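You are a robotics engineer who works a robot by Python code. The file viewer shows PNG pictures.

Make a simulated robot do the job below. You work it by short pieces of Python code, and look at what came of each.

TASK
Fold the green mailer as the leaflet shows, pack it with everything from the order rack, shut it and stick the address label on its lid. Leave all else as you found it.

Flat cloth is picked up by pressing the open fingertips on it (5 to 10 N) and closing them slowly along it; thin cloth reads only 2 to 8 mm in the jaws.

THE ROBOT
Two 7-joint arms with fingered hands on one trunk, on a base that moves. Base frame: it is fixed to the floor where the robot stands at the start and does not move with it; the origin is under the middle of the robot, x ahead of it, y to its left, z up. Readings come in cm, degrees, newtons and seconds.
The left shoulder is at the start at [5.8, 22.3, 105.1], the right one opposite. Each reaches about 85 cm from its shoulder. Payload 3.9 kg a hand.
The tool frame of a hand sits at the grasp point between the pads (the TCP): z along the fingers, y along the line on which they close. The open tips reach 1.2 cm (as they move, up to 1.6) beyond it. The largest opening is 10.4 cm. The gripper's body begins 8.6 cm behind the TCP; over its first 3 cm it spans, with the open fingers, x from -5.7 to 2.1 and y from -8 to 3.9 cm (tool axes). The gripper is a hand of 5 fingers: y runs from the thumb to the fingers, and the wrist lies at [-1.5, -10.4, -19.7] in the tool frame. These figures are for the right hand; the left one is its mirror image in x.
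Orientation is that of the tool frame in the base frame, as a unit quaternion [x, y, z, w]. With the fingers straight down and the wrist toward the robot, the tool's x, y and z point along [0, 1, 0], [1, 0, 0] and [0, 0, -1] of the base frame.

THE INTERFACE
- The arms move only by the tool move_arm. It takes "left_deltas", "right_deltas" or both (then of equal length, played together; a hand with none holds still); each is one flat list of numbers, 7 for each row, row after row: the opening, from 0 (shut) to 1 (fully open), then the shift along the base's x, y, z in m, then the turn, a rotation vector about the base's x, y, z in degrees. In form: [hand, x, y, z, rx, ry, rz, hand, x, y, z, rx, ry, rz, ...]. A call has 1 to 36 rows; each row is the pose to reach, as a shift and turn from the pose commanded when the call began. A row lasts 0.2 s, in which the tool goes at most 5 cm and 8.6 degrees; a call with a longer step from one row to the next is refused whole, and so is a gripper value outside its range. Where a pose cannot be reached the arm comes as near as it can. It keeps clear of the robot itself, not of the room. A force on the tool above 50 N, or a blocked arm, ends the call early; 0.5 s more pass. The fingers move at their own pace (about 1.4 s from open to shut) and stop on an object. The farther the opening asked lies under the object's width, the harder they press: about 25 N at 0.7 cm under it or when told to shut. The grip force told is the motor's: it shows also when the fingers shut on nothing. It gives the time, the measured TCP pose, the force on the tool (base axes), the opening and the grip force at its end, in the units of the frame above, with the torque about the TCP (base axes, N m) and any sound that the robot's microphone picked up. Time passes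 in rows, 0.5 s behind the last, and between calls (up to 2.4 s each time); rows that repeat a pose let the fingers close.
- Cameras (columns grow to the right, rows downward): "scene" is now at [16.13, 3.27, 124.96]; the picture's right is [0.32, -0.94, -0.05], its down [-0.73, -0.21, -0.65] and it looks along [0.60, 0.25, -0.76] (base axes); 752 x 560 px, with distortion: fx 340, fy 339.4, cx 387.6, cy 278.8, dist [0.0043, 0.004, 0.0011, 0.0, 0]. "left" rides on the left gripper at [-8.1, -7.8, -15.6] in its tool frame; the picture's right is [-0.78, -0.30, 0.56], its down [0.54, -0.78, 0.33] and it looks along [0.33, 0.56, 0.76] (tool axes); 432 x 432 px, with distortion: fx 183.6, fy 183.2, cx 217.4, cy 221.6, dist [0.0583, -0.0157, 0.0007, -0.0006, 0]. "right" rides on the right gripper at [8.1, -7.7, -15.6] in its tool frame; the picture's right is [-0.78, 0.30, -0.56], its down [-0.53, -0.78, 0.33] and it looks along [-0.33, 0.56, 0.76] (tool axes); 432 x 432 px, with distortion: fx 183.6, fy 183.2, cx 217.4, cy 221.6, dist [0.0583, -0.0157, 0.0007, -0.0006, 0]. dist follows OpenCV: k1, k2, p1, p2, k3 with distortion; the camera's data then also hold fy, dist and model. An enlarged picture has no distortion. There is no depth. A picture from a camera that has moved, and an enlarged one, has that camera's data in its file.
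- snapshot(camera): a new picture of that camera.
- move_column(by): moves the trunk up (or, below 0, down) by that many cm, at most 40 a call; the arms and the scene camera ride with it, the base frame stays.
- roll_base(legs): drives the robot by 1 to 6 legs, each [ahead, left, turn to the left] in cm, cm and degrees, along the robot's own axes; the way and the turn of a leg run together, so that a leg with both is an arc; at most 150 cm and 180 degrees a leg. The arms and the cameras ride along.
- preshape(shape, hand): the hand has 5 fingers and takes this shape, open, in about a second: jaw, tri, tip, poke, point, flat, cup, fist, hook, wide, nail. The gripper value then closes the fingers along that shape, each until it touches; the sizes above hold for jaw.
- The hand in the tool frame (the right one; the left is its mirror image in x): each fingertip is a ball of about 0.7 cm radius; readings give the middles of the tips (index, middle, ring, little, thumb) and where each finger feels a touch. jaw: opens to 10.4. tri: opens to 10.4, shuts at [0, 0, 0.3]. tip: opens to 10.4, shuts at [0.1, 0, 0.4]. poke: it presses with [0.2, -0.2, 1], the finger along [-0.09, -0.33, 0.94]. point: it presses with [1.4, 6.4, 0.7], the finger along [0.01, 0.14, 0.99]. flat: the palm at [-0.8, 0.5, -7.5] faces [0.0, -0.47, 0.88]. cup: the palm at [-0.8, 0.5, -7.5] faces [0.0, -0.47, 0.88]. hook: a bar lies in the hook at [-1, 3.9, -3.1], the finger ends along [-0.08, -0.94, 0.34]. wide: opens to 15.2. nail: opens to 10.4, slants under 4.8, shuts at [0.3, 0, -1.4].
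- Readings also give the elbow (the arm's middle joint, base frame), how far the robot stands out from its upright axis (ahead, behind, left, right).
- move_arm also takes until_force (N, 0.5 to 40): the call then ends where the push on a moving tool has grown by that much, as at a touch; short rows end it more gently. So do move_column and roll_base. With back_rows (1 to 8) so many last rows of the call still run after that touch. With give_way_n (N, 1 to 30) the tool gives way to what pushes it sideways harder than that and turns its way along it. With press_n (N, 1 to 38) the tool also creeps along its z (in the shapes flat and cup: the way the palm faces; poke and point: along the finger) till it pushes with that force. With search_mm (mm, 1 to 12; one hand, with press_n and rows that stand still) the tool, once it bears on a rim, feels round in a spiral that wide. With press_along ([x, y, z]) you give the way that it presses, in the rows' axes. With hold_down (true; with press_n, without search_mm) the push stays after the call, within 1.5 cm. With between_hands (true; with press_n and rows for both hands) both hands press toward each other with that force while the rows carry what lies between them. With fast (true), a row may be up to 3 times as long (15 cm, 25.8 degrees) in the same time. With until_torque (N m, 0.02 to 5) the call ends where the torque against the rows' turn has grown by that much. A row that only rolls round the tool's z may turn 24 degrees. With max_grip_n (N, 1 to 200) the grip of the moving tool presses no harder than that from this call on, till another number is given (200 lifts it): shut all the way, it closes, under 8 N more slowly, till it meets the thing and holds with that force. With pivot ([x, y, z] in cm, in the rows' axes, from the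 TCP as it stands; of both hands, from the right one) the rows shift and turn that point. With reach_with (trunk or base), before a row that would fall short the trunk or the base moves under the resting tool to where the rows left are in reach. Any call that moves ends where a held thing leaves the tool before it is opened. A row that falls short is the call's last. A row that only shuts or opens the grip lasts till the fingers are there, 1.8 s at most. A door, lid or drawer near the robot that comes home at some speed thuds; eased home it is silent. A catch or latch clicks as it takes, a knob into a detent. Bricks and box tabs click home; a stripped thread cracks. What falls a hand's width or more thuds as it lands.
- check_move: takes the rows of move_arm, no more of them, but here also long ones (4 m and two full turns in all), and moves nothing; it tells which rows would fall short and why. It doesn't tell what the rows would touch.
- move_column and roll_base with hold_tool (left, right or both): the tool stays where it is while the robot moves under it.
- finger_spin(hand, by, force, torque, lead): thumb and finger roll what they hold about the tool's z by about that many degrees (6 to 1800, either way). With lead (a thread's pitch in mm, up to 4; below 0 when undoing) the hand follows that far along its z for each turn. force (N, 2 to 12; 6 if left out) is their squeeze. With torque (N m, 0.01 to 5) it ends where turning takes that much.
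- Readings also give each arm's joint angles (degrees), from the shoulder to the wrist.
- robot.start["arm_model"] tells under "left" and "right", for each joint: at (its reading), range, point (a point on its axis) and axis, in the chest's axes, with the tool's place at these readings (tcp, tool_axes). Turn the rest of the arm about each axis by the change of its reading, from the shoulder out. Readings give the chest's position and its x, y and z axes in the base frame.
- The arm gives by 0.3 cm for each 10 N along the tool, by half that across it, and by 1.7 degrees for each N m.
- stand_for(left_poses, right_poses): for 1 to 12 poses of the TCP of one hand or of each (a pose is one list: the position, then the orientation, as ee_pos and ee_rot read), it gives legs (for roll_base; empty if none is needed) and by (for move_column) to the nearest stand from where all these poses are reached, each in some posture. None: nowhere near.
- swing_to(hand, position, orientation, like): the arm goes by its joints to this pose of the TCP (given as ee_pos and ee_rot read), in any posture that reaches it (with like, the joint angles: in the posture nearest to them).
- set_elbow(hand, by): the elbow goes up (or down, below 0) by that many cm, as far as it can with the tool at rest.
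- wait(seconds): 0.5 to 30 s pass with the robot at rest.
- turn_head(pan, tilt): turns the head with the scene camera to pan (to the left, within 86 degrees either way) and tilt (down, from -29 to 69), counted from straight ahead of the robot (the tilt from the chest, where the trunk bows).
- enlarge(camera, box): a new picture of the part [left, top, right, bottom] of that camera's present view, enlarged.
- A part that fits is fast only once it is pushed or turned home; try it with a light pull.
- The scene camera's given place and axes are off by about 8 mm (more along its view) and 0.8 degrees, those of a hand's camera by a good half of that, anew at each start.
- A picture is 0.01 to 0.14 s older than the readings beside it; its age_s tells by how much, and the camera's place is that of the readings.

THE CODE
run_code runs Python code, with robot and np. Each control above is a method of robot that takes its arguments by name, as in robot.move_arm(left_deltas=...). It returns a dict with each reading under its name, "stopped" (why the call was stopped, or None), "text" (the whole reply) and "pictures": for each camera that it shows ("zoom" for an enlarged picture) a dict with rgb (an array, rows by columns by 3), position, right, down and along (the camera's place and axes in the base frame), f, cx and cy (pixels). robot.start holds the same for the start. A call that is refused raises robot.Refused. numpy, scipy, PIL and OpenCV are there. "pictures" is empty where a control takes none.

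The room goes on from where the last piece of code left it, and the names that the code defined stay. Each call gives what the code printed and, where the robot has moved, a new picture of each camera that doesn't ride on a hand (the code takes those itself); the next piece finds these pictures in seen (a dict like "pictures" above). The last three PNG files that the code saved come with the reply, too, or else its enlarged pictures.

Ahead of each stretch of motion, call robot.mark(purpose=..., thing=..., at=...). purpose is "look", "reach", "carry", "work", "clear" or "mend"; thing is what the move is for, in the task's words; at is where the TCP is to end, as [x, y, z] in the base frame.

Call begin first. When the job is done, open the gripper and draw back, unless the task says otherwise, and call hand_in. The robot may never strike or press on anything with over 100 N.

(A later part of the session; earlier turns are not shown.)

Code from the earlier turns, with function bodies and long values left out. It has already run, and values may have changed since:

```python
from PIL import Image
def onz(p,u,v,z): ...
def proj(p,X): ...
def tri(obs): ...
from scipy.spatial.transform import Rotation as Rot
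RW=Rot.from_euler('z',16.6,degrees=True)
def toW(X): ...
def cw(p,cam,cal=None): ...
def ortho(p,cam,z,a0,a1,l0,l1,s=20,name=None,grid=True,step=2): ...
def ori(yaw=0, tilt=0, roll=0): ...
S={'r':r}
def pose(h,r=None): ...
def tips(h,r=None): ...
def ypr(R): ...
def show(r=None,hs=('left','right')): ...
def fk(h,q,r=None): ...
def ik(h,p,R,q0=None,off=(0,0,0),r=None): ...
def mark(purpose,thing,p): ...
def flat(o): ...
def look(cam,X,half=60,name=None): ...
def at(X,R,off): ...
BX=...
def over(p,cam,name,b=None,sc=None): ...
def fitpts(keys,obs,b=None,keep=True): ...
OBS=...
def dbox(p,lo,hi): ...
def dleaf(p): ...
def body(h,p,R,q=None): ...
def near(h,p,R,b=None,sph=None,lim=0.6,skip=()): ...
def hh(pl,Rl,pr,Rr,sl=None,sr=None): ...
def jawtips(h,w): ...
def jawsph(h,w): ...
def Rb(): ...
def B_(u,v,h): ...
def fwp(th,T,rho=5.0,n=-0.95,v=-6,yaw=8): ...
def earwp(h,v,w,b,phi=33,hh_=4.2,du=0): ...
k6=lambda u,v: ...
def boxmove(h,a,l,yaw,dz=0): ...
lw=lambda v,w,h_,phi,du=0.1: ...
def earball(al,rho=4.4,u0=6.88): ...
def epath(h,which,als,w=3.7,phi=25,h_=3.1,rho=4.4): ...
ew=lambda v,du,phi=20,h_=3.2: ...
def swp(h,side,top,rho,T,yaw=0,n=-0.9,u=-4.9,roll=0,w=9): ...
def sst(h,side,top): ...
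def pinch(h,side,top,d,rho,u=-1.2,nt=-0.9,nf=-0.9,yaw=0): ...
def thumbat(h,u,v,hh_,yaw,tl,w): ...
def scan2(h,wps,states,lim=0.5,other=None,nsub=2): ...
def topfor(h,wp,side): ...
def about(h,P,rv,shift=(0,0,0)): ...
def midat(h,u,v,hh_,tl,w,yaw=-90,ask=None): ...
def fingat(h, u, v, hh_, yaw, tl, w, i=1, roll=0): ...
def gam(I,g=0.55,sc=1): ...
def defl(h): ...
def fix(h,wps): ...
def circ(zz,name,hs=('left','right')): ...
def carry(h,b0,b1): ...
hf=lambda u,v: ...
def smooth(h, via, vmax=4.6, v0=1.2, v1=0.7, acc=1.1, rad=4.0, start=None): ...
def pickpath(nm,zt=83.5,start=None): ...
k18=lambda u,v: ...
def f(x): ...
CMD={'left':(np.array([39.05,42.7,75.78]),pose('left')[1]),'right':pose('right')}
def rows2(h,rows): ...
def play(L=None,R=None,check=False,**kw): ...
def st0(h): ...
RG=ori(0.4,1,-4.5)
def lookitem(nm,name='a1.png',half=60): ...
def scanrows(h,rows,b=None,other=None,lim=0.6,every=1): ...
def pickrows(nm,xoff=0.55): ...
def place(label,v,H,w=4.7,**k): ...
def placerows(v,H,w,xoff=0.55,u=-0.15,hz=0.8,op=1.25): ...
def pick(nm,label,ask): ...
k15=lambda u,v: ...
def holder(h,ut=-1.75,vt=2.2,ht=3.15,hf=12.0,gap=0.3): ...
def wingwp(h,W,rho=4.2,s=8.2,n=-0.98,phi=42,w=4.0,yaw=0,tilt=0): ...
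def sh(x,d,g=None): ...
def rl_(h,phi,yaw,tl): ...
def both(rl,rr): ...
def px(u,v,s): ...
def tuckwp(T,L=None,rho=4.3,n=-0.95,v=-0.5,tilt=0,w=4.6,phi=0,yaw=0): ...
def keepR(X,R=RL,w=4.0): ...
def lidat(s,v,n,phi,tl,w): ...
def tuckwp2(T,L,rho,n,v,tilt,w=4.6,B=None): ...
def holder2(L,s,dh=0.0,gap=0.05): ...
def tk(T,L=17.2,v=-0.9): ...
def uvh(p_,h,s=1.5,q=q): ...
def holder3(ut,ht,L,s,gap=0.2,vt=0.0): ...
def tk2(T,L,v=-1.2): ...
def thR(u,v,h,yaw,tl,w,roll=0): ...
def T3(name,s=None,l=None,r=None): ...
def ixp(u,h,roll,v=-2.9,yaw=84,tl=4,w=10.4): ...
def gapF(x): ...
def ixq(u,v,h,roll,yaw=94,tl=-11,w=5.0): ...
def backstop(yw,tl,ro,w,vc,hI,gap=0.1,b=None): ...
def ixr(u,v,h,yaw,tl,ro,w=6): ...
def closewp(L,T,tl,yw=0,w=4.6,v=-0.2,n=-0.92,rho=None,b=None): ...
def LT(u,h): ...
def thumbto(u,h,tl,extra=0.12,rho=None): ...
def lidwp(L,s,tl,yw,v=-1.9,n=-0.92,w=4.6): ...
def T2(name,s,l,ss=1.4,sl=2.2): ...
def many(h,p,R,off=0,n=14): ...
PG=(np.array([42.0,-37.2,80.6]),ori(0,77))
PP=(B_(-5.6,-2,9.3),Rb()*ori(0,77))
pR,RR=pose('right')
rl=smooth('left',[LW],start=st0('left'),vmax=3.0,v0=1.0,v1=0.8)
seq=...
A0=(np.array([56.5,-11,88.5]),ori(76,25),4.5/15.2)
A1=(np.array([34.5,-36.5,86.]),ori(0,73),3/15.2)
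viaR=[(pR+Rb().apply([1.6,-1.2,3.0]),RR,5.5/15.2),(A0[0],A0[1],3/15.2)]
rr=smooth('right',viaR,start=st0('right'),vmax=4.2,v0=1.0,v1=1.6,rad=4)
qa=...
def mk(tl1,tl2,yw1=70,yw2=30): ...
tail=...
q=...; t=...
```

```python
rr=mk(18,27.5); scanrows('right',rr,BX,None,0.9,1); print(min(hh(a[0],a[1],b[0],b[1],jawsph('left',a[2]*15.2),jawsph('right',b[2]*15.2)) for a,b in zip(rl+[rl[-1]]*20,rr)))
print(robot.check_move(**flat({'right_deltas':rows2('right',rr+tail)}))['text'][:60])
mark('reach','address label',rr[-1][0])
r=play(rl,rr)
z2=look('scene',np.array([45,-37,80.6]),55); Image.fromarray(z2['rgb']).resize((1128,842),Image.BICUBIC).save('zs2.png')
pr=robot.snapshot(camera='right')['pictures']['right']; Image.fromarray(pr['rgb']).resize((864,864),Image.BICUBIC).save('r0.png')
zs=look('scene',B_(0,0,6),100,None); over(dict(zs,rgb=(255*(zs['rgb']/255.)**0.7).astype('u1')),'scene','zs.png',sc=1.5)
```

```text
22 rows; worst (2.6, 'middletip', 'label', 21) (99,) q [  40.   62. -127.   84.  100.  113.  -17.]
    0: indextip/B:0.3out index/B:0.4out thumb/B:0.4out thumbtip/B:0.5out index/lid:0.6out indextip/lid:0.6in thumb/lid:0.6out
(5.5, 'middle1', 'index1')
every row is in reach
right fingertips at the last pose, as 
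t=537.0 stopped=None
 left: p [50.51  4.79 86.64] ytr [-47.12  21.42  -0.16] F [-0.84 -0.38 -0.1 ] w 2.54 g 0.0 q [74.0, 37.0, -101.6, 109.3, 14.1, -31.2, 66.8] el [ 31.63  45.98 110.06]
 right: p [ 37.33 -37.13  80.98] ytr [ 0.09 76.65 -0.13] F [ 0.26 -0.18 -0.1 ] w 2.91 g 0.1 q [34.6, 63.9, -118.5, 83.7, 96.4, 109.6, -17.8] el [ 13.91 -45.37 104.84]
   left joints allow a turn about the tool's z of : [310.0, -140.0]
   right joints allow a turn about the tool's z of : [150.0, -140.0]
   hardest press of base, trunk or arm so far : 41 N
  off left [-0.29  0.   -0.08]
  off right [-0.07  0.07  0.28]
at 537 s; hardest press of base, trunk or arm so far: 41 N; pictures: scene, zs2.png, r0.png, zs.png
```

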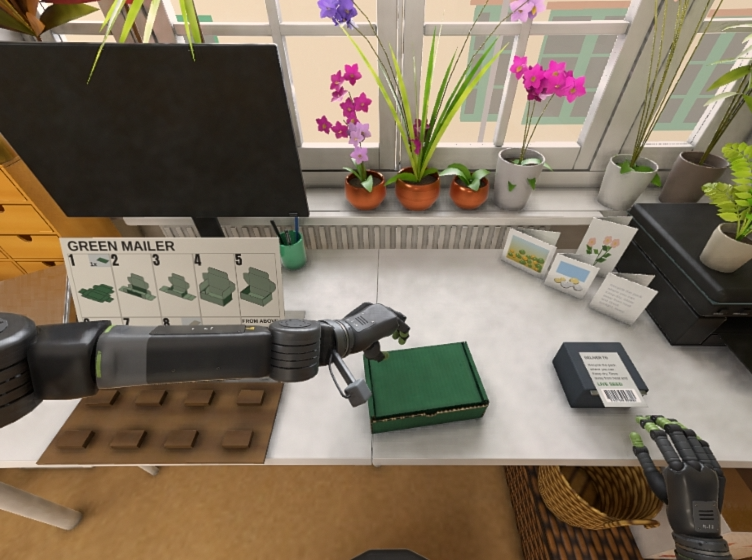

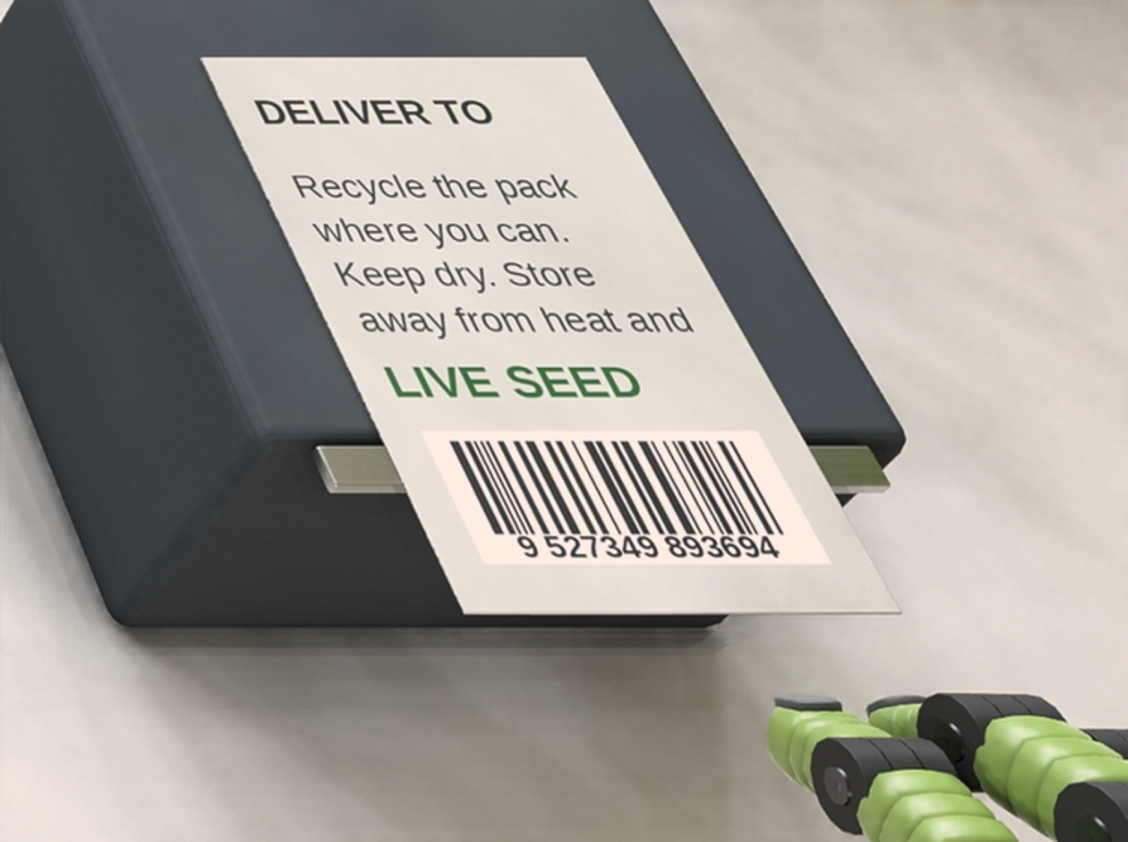

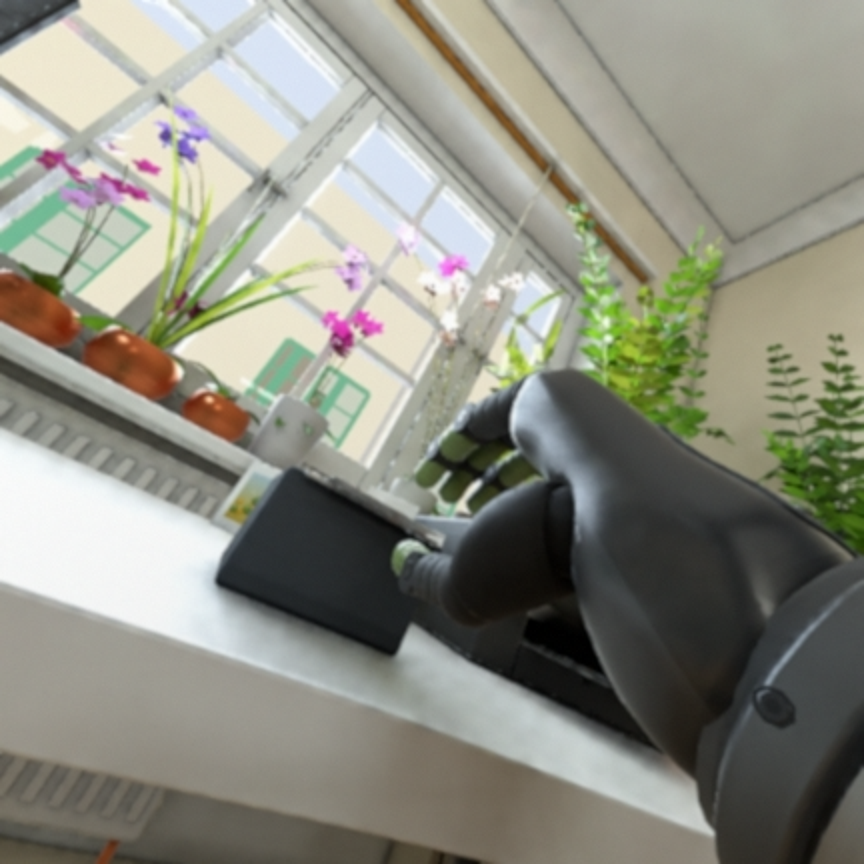

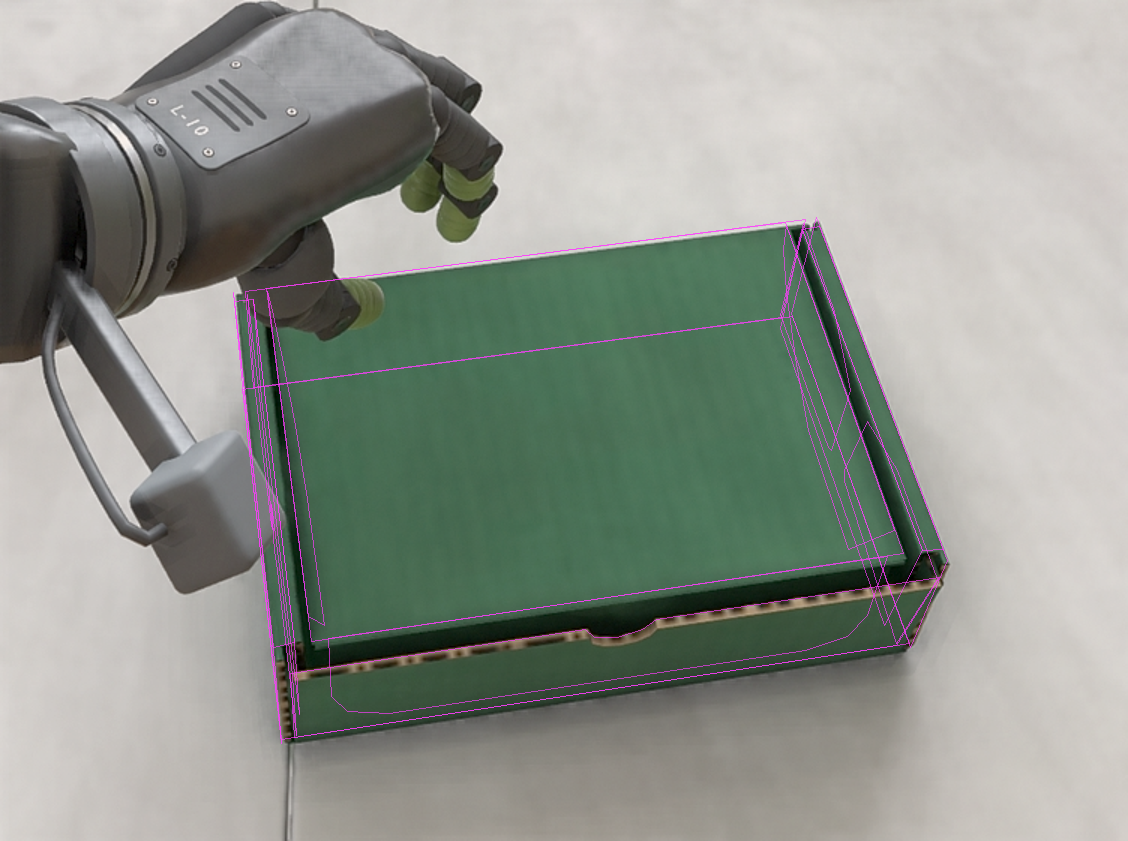

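```python
zr=look('right',np.array([42.5,-36,80.6]),45); Image.fromarray((255*(zr['rgb']/255.)**0.7).astype('u1')).resize((1080,1080),Image.BICUBIC).save('zr.png')
qs=cw(z2,'scene')
for n_,p_ in (('nl',(464,612)),('nr',(901,612)),('fl',(201,58)),('fr',(587,58)),('lip l',(329,492)),('lip r',(890,491))): print(n_,[onz(qs,*px(*p_,1.5),z).round(2).tolist() for z in (80.2,80.6,81)])
qr=cw(zr,'right'); print(proj(qr,np.array([[41.45,-33.35,80.6],[41.5,-41.05,80.6]]))*2.5)
```

```text
nl [[41.69, -33.67, 80.2], [41.5, -33.4, 80.6], [41.31, -33.14, 81.0]]
nr [[41.61, -41.37, 80.2], [41.43, -41.05, 80.6], [41.24, -40.73, 81.0]]
fl [[53.24, -33.8, 80.2], [52.97, -33.53, 80.6], [52.7, -33.27, 81.0]]
fr [[53.16, -41.52, 80.2], [52.89, -41.21, 80.6], [52.62, -40.89, 81.0]]
lip l [[43.96, -32.28, 80.2], [43.76, -32.02, 80.6], [43.55, -31.77, 81.0]]
lip r [[43.88, -42.44, 80.2], [43.68, -42.12, 80.6], [43.47, -41.79, 81.0]]
[[338.34 415.87]
 [978.44 782.19]]
at 537 s; hardest press of base, trunk or arm so far: 41 N; pictures: zr.png
```

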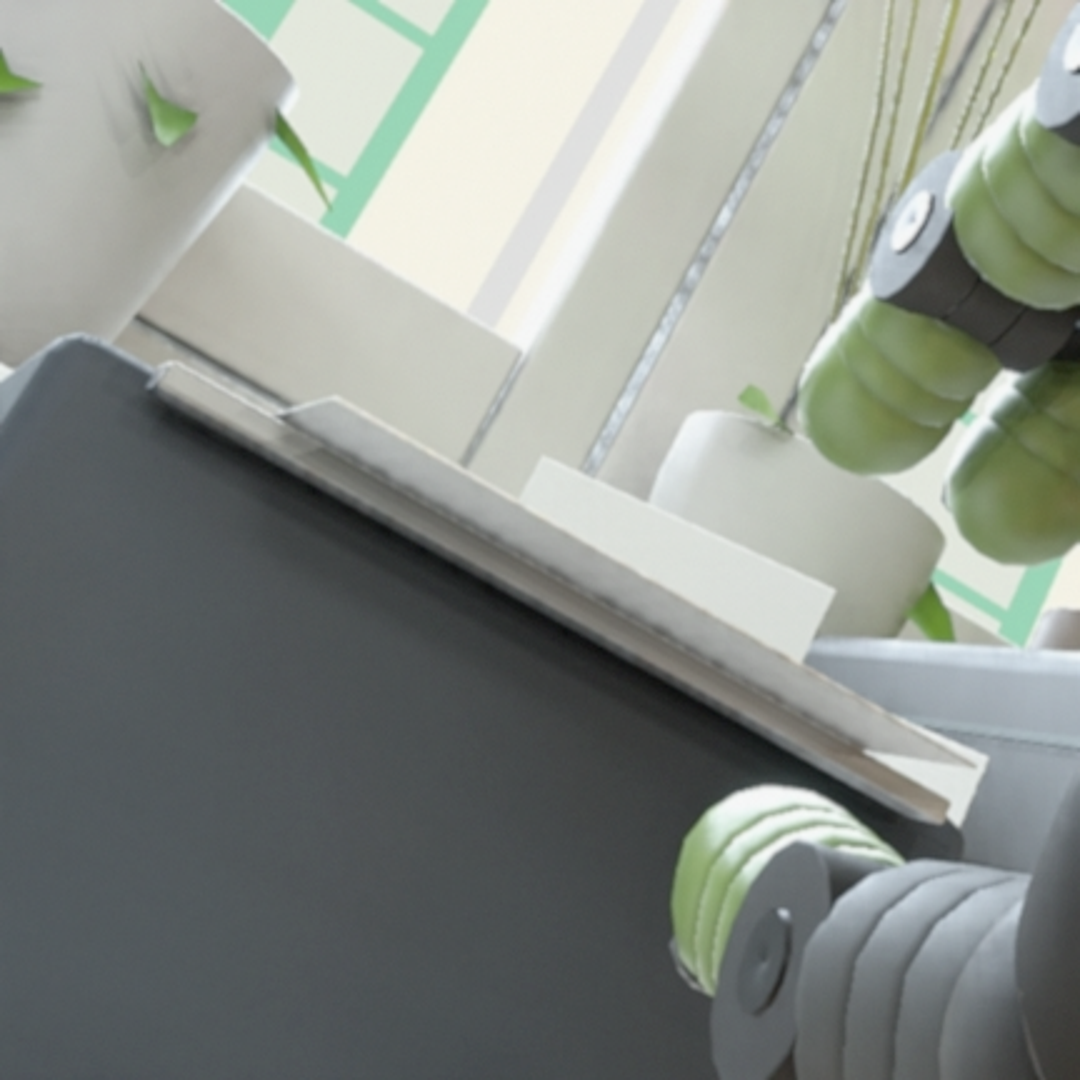

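```python
for n_,a_,b_ in (('nl',(464,612),(337,397)),('nr',(901,612),(975,765)),('lip l',(329,490),(172,363)),('lip r',(890,489),(950,808))):
    X,res=tri([(qs,*px(*a_,1.5)),(qr,*px(*b_,2.5))]); print(n_,X.round(2),[x.tolist() for x in res])
print(tips('right').round(2), np.round(S['r']['right_fingertips'],2).tolist())
# check the two cameras on the fingertips
print(proj(qr,tips('right')[[0,1,4]])*2.5, proj(qs,tips('right')[[0,1]])*1.5)
print(RG.as_quat(), ypr(RG))
```

```text
nl [ 41.42 -33.26  80.76] [[-1.3, -0.0], [1.3, 0.0]]
nr [ 41.37 -40.9   80.74] [[-2.0, -0.5], [1.6, 0.0]]
lip l [ 43.78 -32.05  80.63] [[0.8, -0.1], [-0.8, -0.0]]
lip r [ 43.74 -42.11  80.58] [[-1.8, -0.4], [1.4, 0.0]]
[[ 38.24 -36.52  82.94]
 [ 38.27 -38.21  82.86]
 [ 37.82 -39.84  82.96]
 [ 36.8  -41.27  83.58]
 [ 37.05 -37.12  78.82]] [[0.61, 2.12, 0.43], [-1.08, 2.05, 0.48], [-2.71, 2.04, 0.02], [-4.14, 2.41, -1.11], [0.01, -2.17, 0.23]]
[[ 872.53  341.58]
 [1013.58  443.53]
 [ 779.48  822.88]] [[809.   735.23]
 [908.11 734.49]]
[ 0.7   0.71 -0.02  0.03] [ 0.4  1.  -4.5]
at 537 s; hardest press of base, trunk or arm so far: 41 N; pictures: none, as the robot has not moved
```

```python
RL_=ori(-0.4,81); mid=np.array([0,0,0.35]); PGr=at([42.35,-37.0,80.72],RL_,mid)
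off=pose('right')[0]-CMD['right'][0]; print(off)
tgt=(PGr-off*np.array([1,1,0.7]),RL_,1.7/15.2)
rr=smooth('right',[tgt],start=st0('right'),vmax=1.8,v0=1.0,v1=0.5); del OBS['label']
scanrows('right',rr,BX,None,1.2,1); play(None,rr,check=True)
mark('reach','address label',PGr)
r=play(None,rr,max_grip_n=14); print(tips('right').round(2))
zr=look('right',np.array([42.5,-37,80.7]),45); Image.fromarray((255*(zr['rgb']/255.)**0.7).astype('u1')).resize((1080,1080),Image.BICUBIC).save('zr.png')
z2=look('scene',np.array([44,-37,80.6]),55); Image.fromarray(z2['rgb']).resize((1128,842),Image.BICUBIC).save('zs2.png')
```

```text
[-0.07  0.07  0.28]
4 rows; worst (1.7, 'indextip', 'dispenser', 3) (99,) q [  36.   58. -116.   75.   99.  108.  -15.]
4 rows: every row is in reach
right 
t=538.3 stopped=None
 right: p [ 42.09 -36.98  80.75] ytr [-1.73 80.59  1.57] F [-1.29  0.91  0.8 ] w 2.02 g 0.0 q [31.4, 60.2, -106.8, 76.4, 94.9, 104.5, -15.3] el [ 14.06 -44.24 102.43]
   right joints allow a turn about the tool's z of : [140.0, -140.0]
   hardest press of base, trunk or arm so far : 41 N
[[ 42.56 -36.4   82.  ]
 [ 42.66 -38.11  82.31]
 [ 42.37 -39.7   82.28]
 [ 41.15 -41.19  82.76]
 [ 42.06 -36.88  79.69]]
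at 538 s; hardest press of base, trunk or arm so far: 41 N; pictures: scene, zr.png, zs2.png
```

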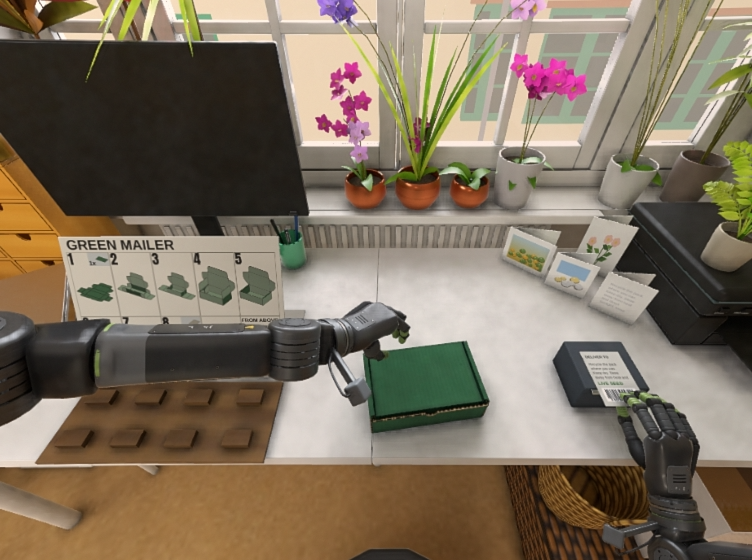

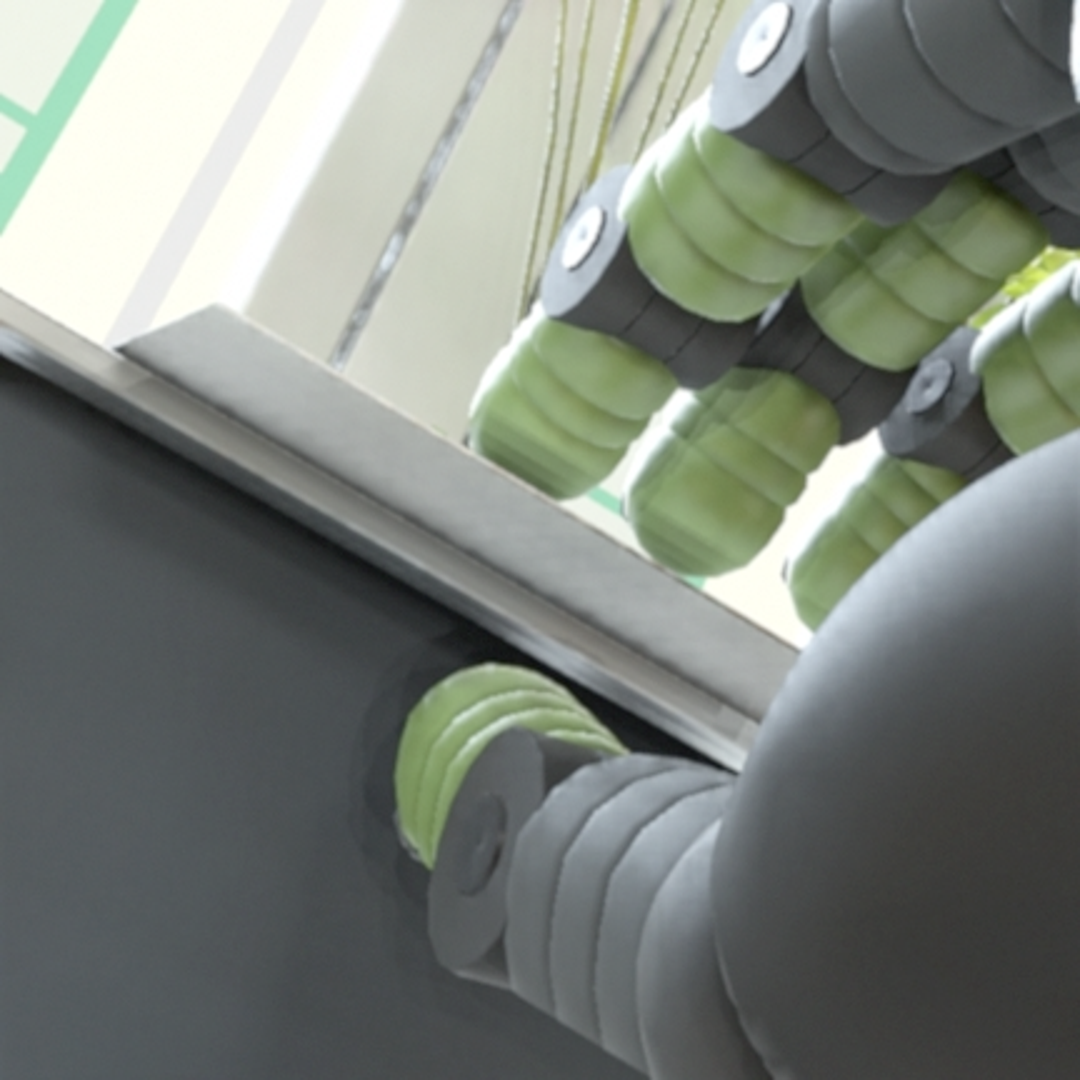

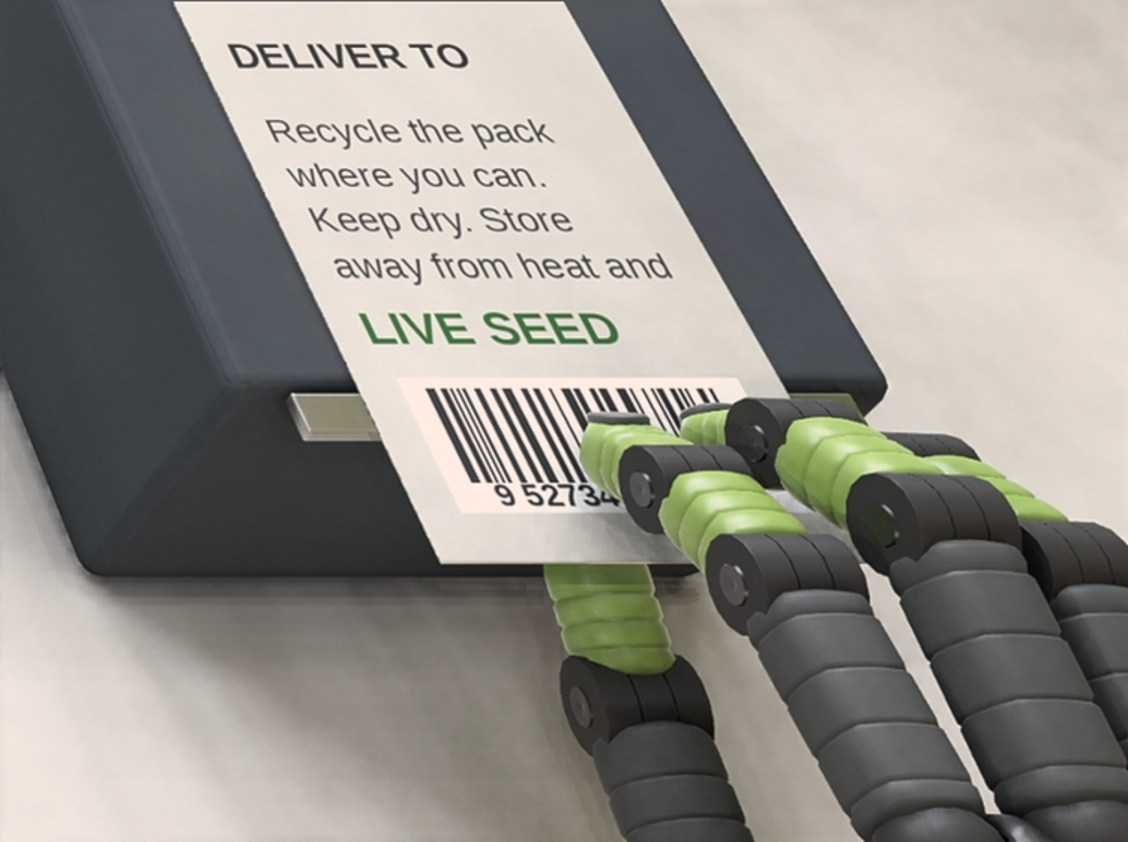

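```python
r=robot.snapshot(camera='right'); print([k for k in r.keys()][:12])
if 'right_ee_pos' in r:
    print(pose('right',r)[0],ypr(pose('right',r)[1]),r.get('right_wrist_force'),tips('right',r).round(2))
qr=cw(zr,'right'); qs=cw(z2,'scene')
X,res=tri([(qs,*px(441,563,1.5)),(qr,*px(218,305,2.5))]); print(X.round(2),res)
print(proj(qr,tips('right')[[0,1,4]])*2.5)
```

```text
['stopped', 'text', 'taken', 'pictures']
[ 41.44 -33.29  80.72] [array([-2.2, -0.2]), array([2.6, 0.1])]
[[550.48 378.76]
 [710.43 444.27]
 [515.81 651.8 ]]
at 538 s; hardest press of base, trunk or arm so far: 41 N; pictures: none, as the robot has not moved
```

```python
def tcp_from_cam(h,p):
    m=np.array([1 if h=='right' else -1,1,1])
    Rc=np.array([p['right'],p['down'],p['along']],float)
    Tc=np.array([[-0.78,0.30,-0.56],[-0.53,-0.78,0.33],[-0.33,0.56,0.76]]) if h=='right' else np.array([[-0.78,-0.30,0.56],[0.54,-0.78,0.33],[0.33,0.56,0.76]])
    R=RW.inv()*Rot.align_vectors(Rc,Tc)[0]; c=np.array([8.1,-7.7,-15.6]) if h=='right' else np.array([-8.1,-7.8,-15.6])
    return toW(p['position'])-R.apply(c),R
pr=robot.snapshot(camera='right')['pictures']['right']; p_,R_=tcp_from_cam('right',pr); print(p_.round(2),ypr(R_),'cmd',CMD['right'][0].round(2),ypr(CMD['right'][1]),'want',PGr.round(2))
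pl=robot.snapshot(camera='left')['pictures']['left']; p2,R2=tcp_from_cam('left',pl); print(p2.round(2),ypr(R2),pose('left')[0],ypr(pose('left')[1]))
```

```text
[ 42.27 -36.93  80.55] [-2.03 80.52  1.82] cmd [ 42.08 -37.07  80.58] [-0.4 81.   0. ] want [ 42.   -37.    80.77]
[50.66  4.8  86.7 ] [-46.81  21.56  -0.23] [50.54  4.78 86.67] [-47.16  21.38   0.01]
at 538 s; hardest press of base, trunk or arm so far: 41 N; pictures: none, as the robot has not moved
```

```python
p1=CMD['right'][0]+np.array([-0.05,0,0.21]); R1=CMD['right'][1]
mark('reach','address label',p1)
r=play(None,[(p1,R1,1.0/15.2),(p1,R1,0.0),(p1,R1,0.0)],max_grip_n=14); print(tips('right').round(2))
zr=look('right',np.array([42.5,-37,80.7]),45); Image.fromarray((255*(zr['rgb']/255.)**0.7).astype('u1')).resize((900,900),Image.BICUBIC).save('zr.png')
z2=look('scene',np.array([46,-37,80.6]),55); Image.fromarray(z2['rgb']).resize((1128,842),Image.BICUBIC).save('zs2.png')
```

```text
t=540.4 stopped=None
 right: p [ 42.01 -36.92  80.97] ytr [-1.34 80.75  1.01] F [0.91 0.25 3.3 ] w 0.26 g 13.8 q [31.5, 60.6, -106.8, 76.9, 94.7, 104.6, -15.6] el [ 14.09 -44.63 102.76]
   left_mean force : [-0.01, 0.0, -0.22]
   right_mean force : [0.74, 0.54, 2.98]
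   right_touch : [[0.62, 0.1, 0.39], [-1.13, 0.09, 0.45], [-2.79, -0.05, 0.04], None, [0.16, -0.03, -0.01]]
   right joints allow a turn about the tool's z of : [140.0, -140.0]
   hardest press of base, trunk or arm so far : 41 N
  off right [-0.01  0.14  0.18]
[[ 42.4  -36.33  81.52]
 [ 42.52 -38.07  81.43]
 [ 42.09 -39.81  81.53]
 [ 40.84 -41.14  81.43]
 [ 41.92 -37.    80.42]]
at 540 s; hardest press of base, trunk or arm so far: 41 N; pictures: scene, zr.png, zs2.png
```

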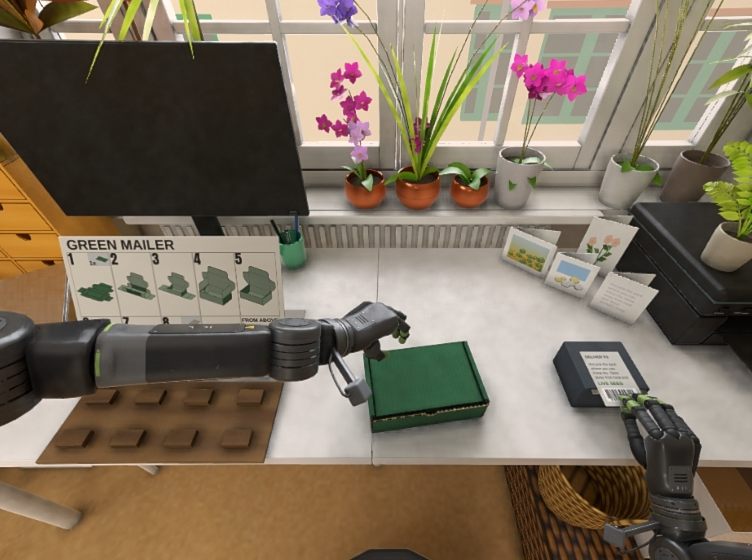

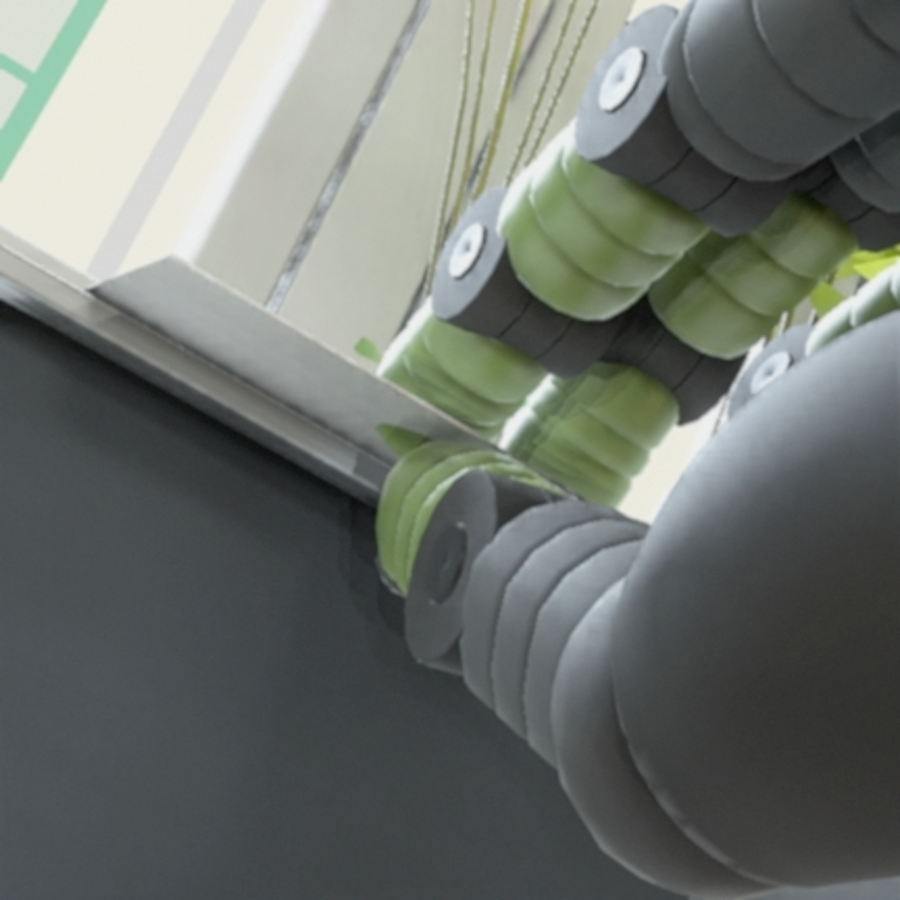

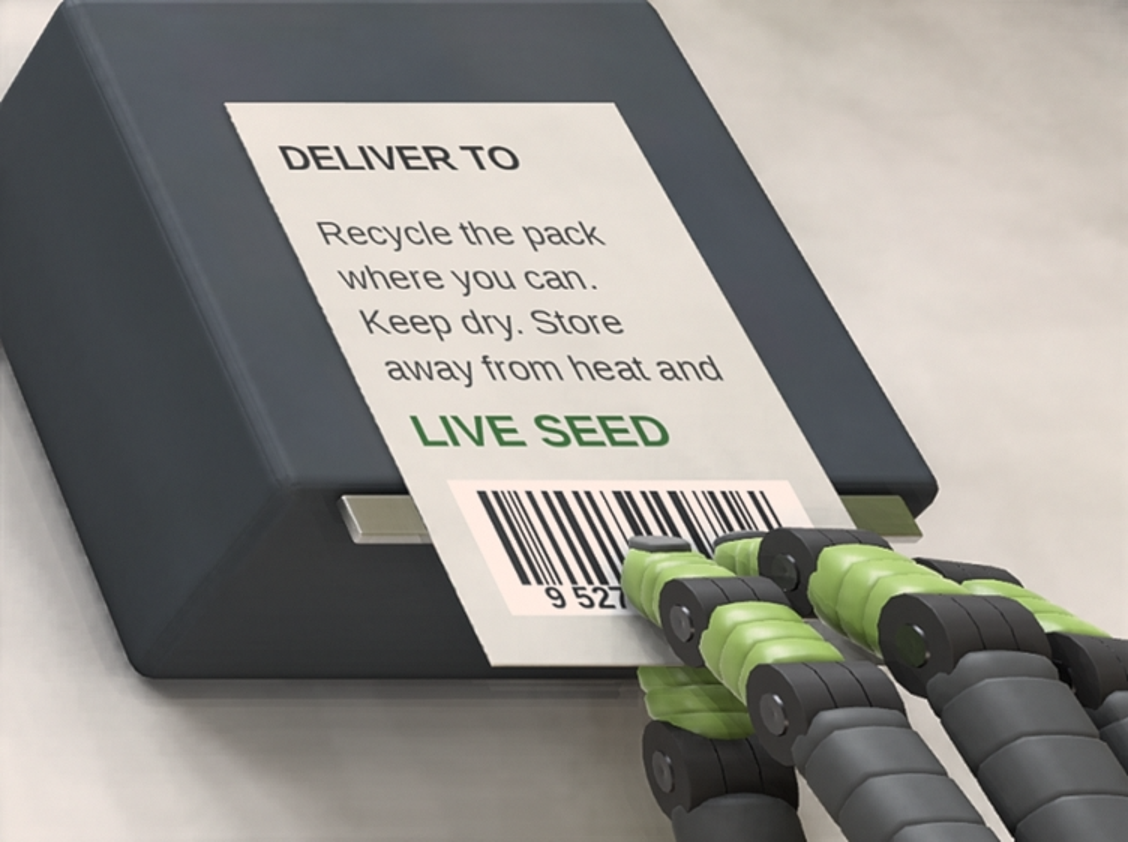

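```python
import inspect
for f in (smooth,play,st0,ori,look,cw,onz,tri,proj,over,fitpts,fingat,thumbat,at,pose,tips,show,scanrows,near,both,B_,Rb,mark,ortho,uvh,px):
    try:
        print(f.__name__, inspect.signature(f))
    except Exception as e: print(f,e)
print(CMD)
print(BX)
p=robot.snapshot(camera='scene')
print(p.keys())
print(p['text'][:1500])
```

```text
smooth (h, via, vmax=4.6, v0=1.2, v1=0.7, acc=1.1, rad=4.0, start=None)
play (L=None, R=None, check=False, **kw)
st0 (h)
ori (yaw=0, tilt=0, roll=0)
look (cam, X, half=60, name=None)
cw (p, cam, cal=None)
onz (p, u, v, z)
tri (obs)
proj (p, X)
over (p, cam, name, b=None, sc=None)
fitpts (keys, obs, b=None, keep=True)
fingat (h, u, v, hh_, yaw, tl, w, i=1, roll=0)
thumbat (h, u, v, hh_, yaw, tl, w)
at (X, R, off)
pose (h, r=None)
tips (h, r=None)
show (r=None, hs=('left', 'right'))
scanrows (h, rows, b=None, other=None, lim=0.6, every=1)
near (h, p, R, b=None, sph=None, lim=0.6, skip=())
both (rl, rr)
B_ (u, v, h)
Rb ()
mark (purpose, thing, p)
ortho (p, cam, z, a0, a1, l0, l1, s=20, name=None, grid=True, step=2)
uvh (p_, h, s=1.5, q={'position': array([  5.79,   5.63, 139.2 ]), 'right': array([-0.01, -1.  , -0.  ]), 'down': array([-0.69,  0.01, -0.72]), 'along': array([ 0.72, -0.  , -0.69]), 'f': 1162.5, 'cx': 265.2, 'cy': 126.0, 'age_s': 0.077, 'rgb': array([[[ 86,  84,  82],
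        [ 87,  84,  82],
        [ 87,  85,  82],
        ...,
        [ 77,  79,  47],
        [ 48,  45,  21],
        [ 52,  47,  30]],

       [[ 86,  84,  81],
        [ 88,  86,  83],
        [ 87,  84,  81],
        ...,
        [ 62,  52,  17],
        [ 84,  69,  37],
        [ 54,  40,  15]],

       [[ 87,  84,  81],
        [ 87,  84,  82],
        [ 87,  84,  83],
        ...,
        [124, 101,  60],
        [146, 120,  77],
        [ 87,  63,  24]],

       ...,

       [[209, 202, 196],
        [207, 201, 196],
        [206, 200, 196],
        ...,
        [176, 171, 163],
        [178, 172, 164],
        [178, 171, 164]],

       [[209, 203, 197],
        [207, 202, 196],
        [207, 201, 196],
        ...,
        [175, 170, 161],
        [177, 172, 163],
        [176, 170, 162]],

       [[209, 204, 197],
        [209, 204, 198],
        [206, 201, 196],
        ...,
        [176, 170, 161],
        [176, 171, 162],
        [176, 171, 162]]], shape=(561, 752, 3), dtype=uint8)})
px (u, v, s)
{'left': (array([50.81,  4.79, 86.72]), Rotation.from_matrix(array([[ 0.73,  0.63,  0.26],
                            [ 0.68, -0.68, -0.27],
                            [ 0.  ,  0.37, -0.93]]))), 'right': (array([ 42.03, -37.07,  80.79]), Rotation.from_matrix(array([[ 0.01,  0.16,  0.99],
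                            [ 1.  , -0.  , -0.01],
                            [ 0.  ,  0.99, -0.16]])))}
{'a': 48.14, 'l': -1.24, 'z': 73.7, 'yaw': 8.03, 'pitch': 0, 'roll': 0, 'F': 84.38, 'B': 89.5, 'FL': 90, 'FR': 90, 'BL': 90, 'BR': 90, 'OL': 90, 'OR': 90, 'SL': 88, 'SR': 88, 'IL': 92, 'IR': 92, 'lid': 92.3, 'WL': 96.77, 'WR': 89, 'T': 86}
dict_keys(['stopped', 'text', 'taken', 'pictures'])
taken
at 540 s; hardest press of base, trunk or arm so far: 41 N; pictures: none, as the robot has not moved
```

```python
from PIL import Image
p=robot.snapshot(camera='scene')['pictures']['scene']
Image.fromarray(p['rgb']).save('s.png')
q=robot.snapshot(camera='right')['pictures']['right']
Image.fromarray(q['rgb']).resize((864,864)).save('r.png')
z=look('scene',np.array([46,-37,80.7]),50,'z.png')
```

```text
at 540 s; hardest press of base, trunk or arm so far: 41 N; pictures: s.png, r.png, z.png
```

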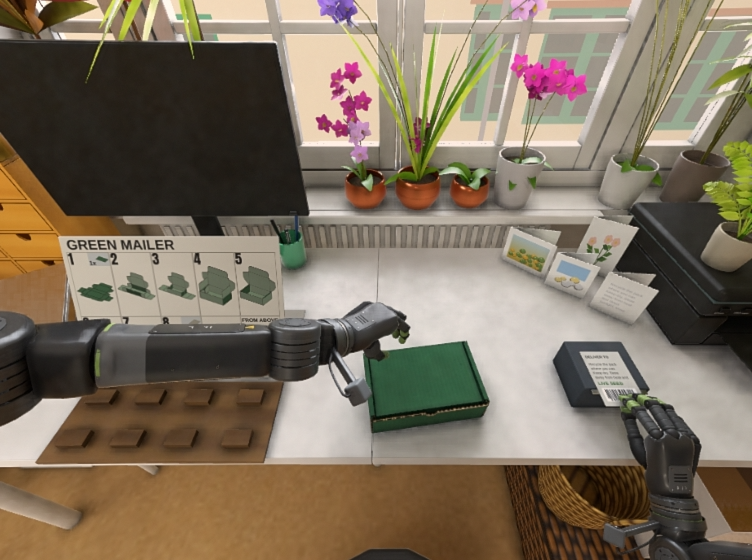

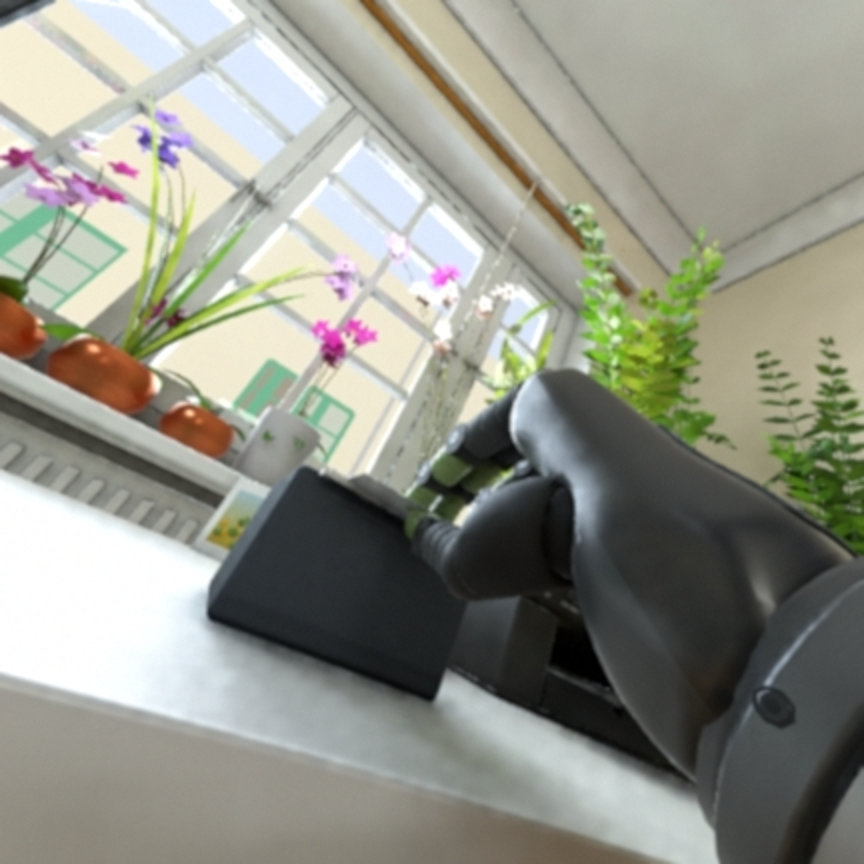

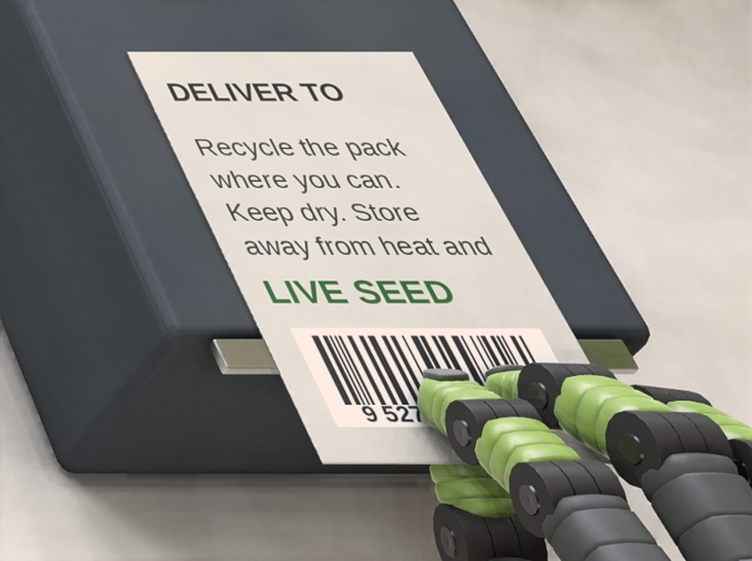

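```python
p0,R_=CMD['right']
tgt=p0+np.array([-2.0,0,2.4])
mark('carry','address label',tgt)
rows=[(p0+np.array([-2.0,0,2.4])*s,R_,0) for s in (0.06,0.15,0.28,0.45,0.65,0.85,1.0)]
r=play(R=rows,until_force=9)
show(r,('right',))
z=look('scene',np.array([45,-37,81.7]),55,'z.png')
q=robot.snapshot(camera='right')['pictures']['right']
Image.fromarray(q['rgb']).resize((864,864)).save('r.png')
```

```text
t=542.3 stopped=None
 right: p [ 39.91 -37.09  83.39] ytr [-1.68 80.81  1.29] F [0.84 0.38 0.6 ] w 0.02 g 14.2 q [31.1, 65.8, -107.0, 84.9, 92.3, 105.6, -18.7] el [ 12.71 -45.5  105.05]
   right_touch : [[0.68, -0.03, 0.28], [-1.08, -0.05, 0.36], [-2.67, -0.05, -0.05], None, [-0.08, -0.04, 0.22]]
   right joints allow a turn about the tool's z of : [140.0, -140.0]
   hardest press of base, trunk or arm so far : 41 N
  off right [-0.12 -0.02  0.2 ]
t=542.3 stopped=None
 right: p [ 39.91 -37.09  83.39] ytr [-1.68 80.81  1.29] F [0.84 0.38 0.6 ] w 0.02 g 14.2 q [31.1, 65.8, -107.0, 84.9, 92.3, 105.6, -18.7] el [ 12.71 -45.5  105.05]
   right_touch : [[0.68, -0.03, 0.28], [-1.08, -0.05, 0.36], [-2.67, -0.05, -0.05], None, [-0.08, -0.04, 0.22]]
   right joints allow a turn about the tool's z of : [140.0, -140.0]
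   hardest press of base, trunk or arm so far : 41 N
at 542 s; hardest press of base, trunk or arm so far: 41 N; pictures: scene, z.png, r.png
```

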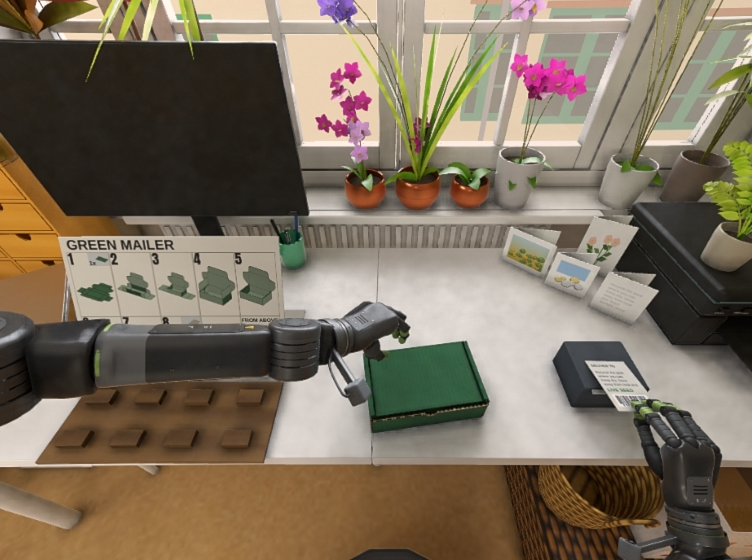

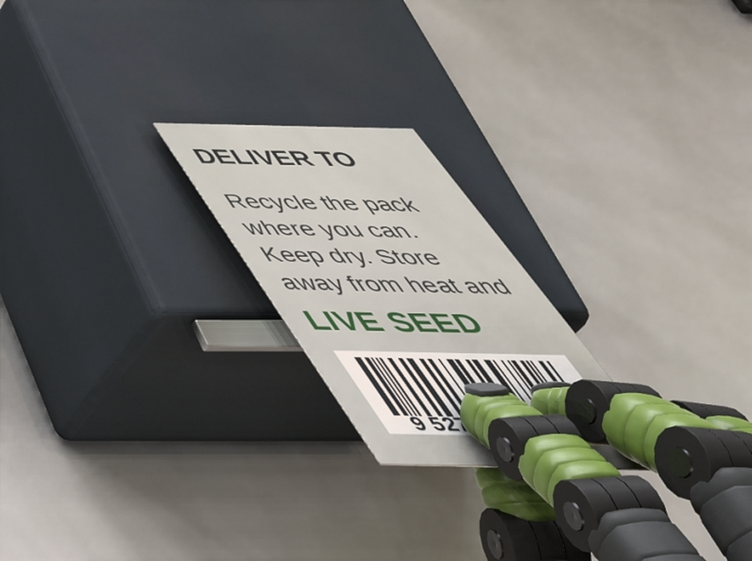

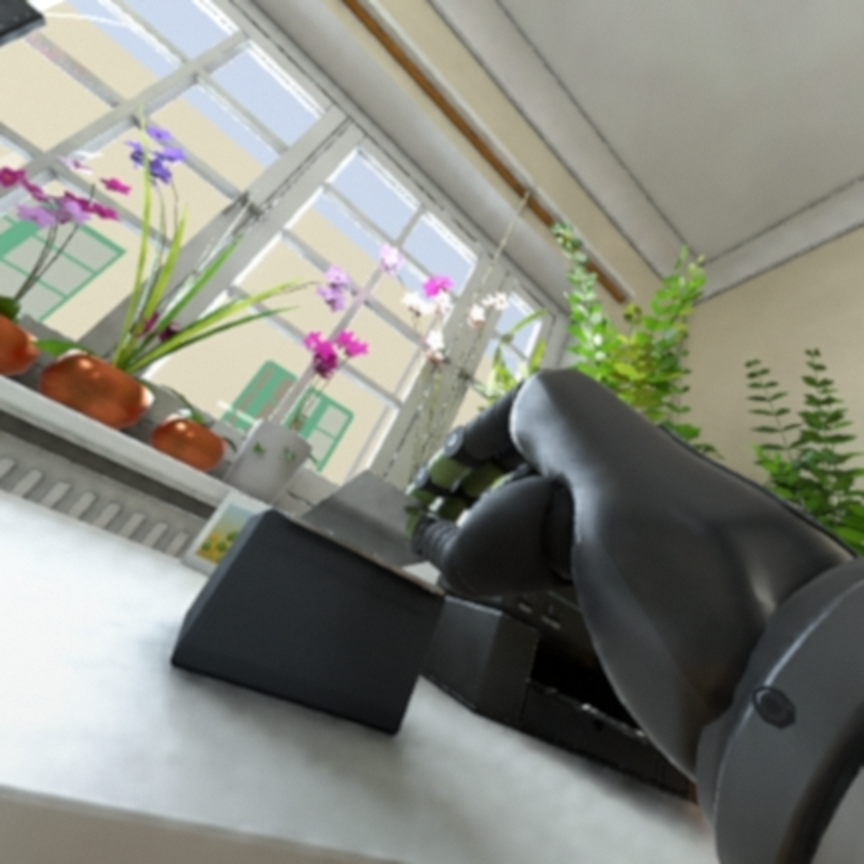

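```python
zr=look('right',np.array([42,-36,82.7]),50,'zr.png')
zs=z
print(type(z), z.keys() if isinstance(z,dict) else None)
print(tips('right').round(2))
```

```text
<class 'dict'> dict_keys(['position', 'right', 'down', 'along', 'f', 'cx', 'cy', 'age_s', 'rgb'])
[[ 40.36 -36.42  83.72]
 [ 40.42 -38.19  83.87]
 [ 39.86 -39.84  83.91]
 [ 38.73 -41.32  83.77]
 [ 40.03 -37.09  82.79]]
at 542 s; hardest press of base, trunk or arm so far: 41 N; pictures: zr.png
```

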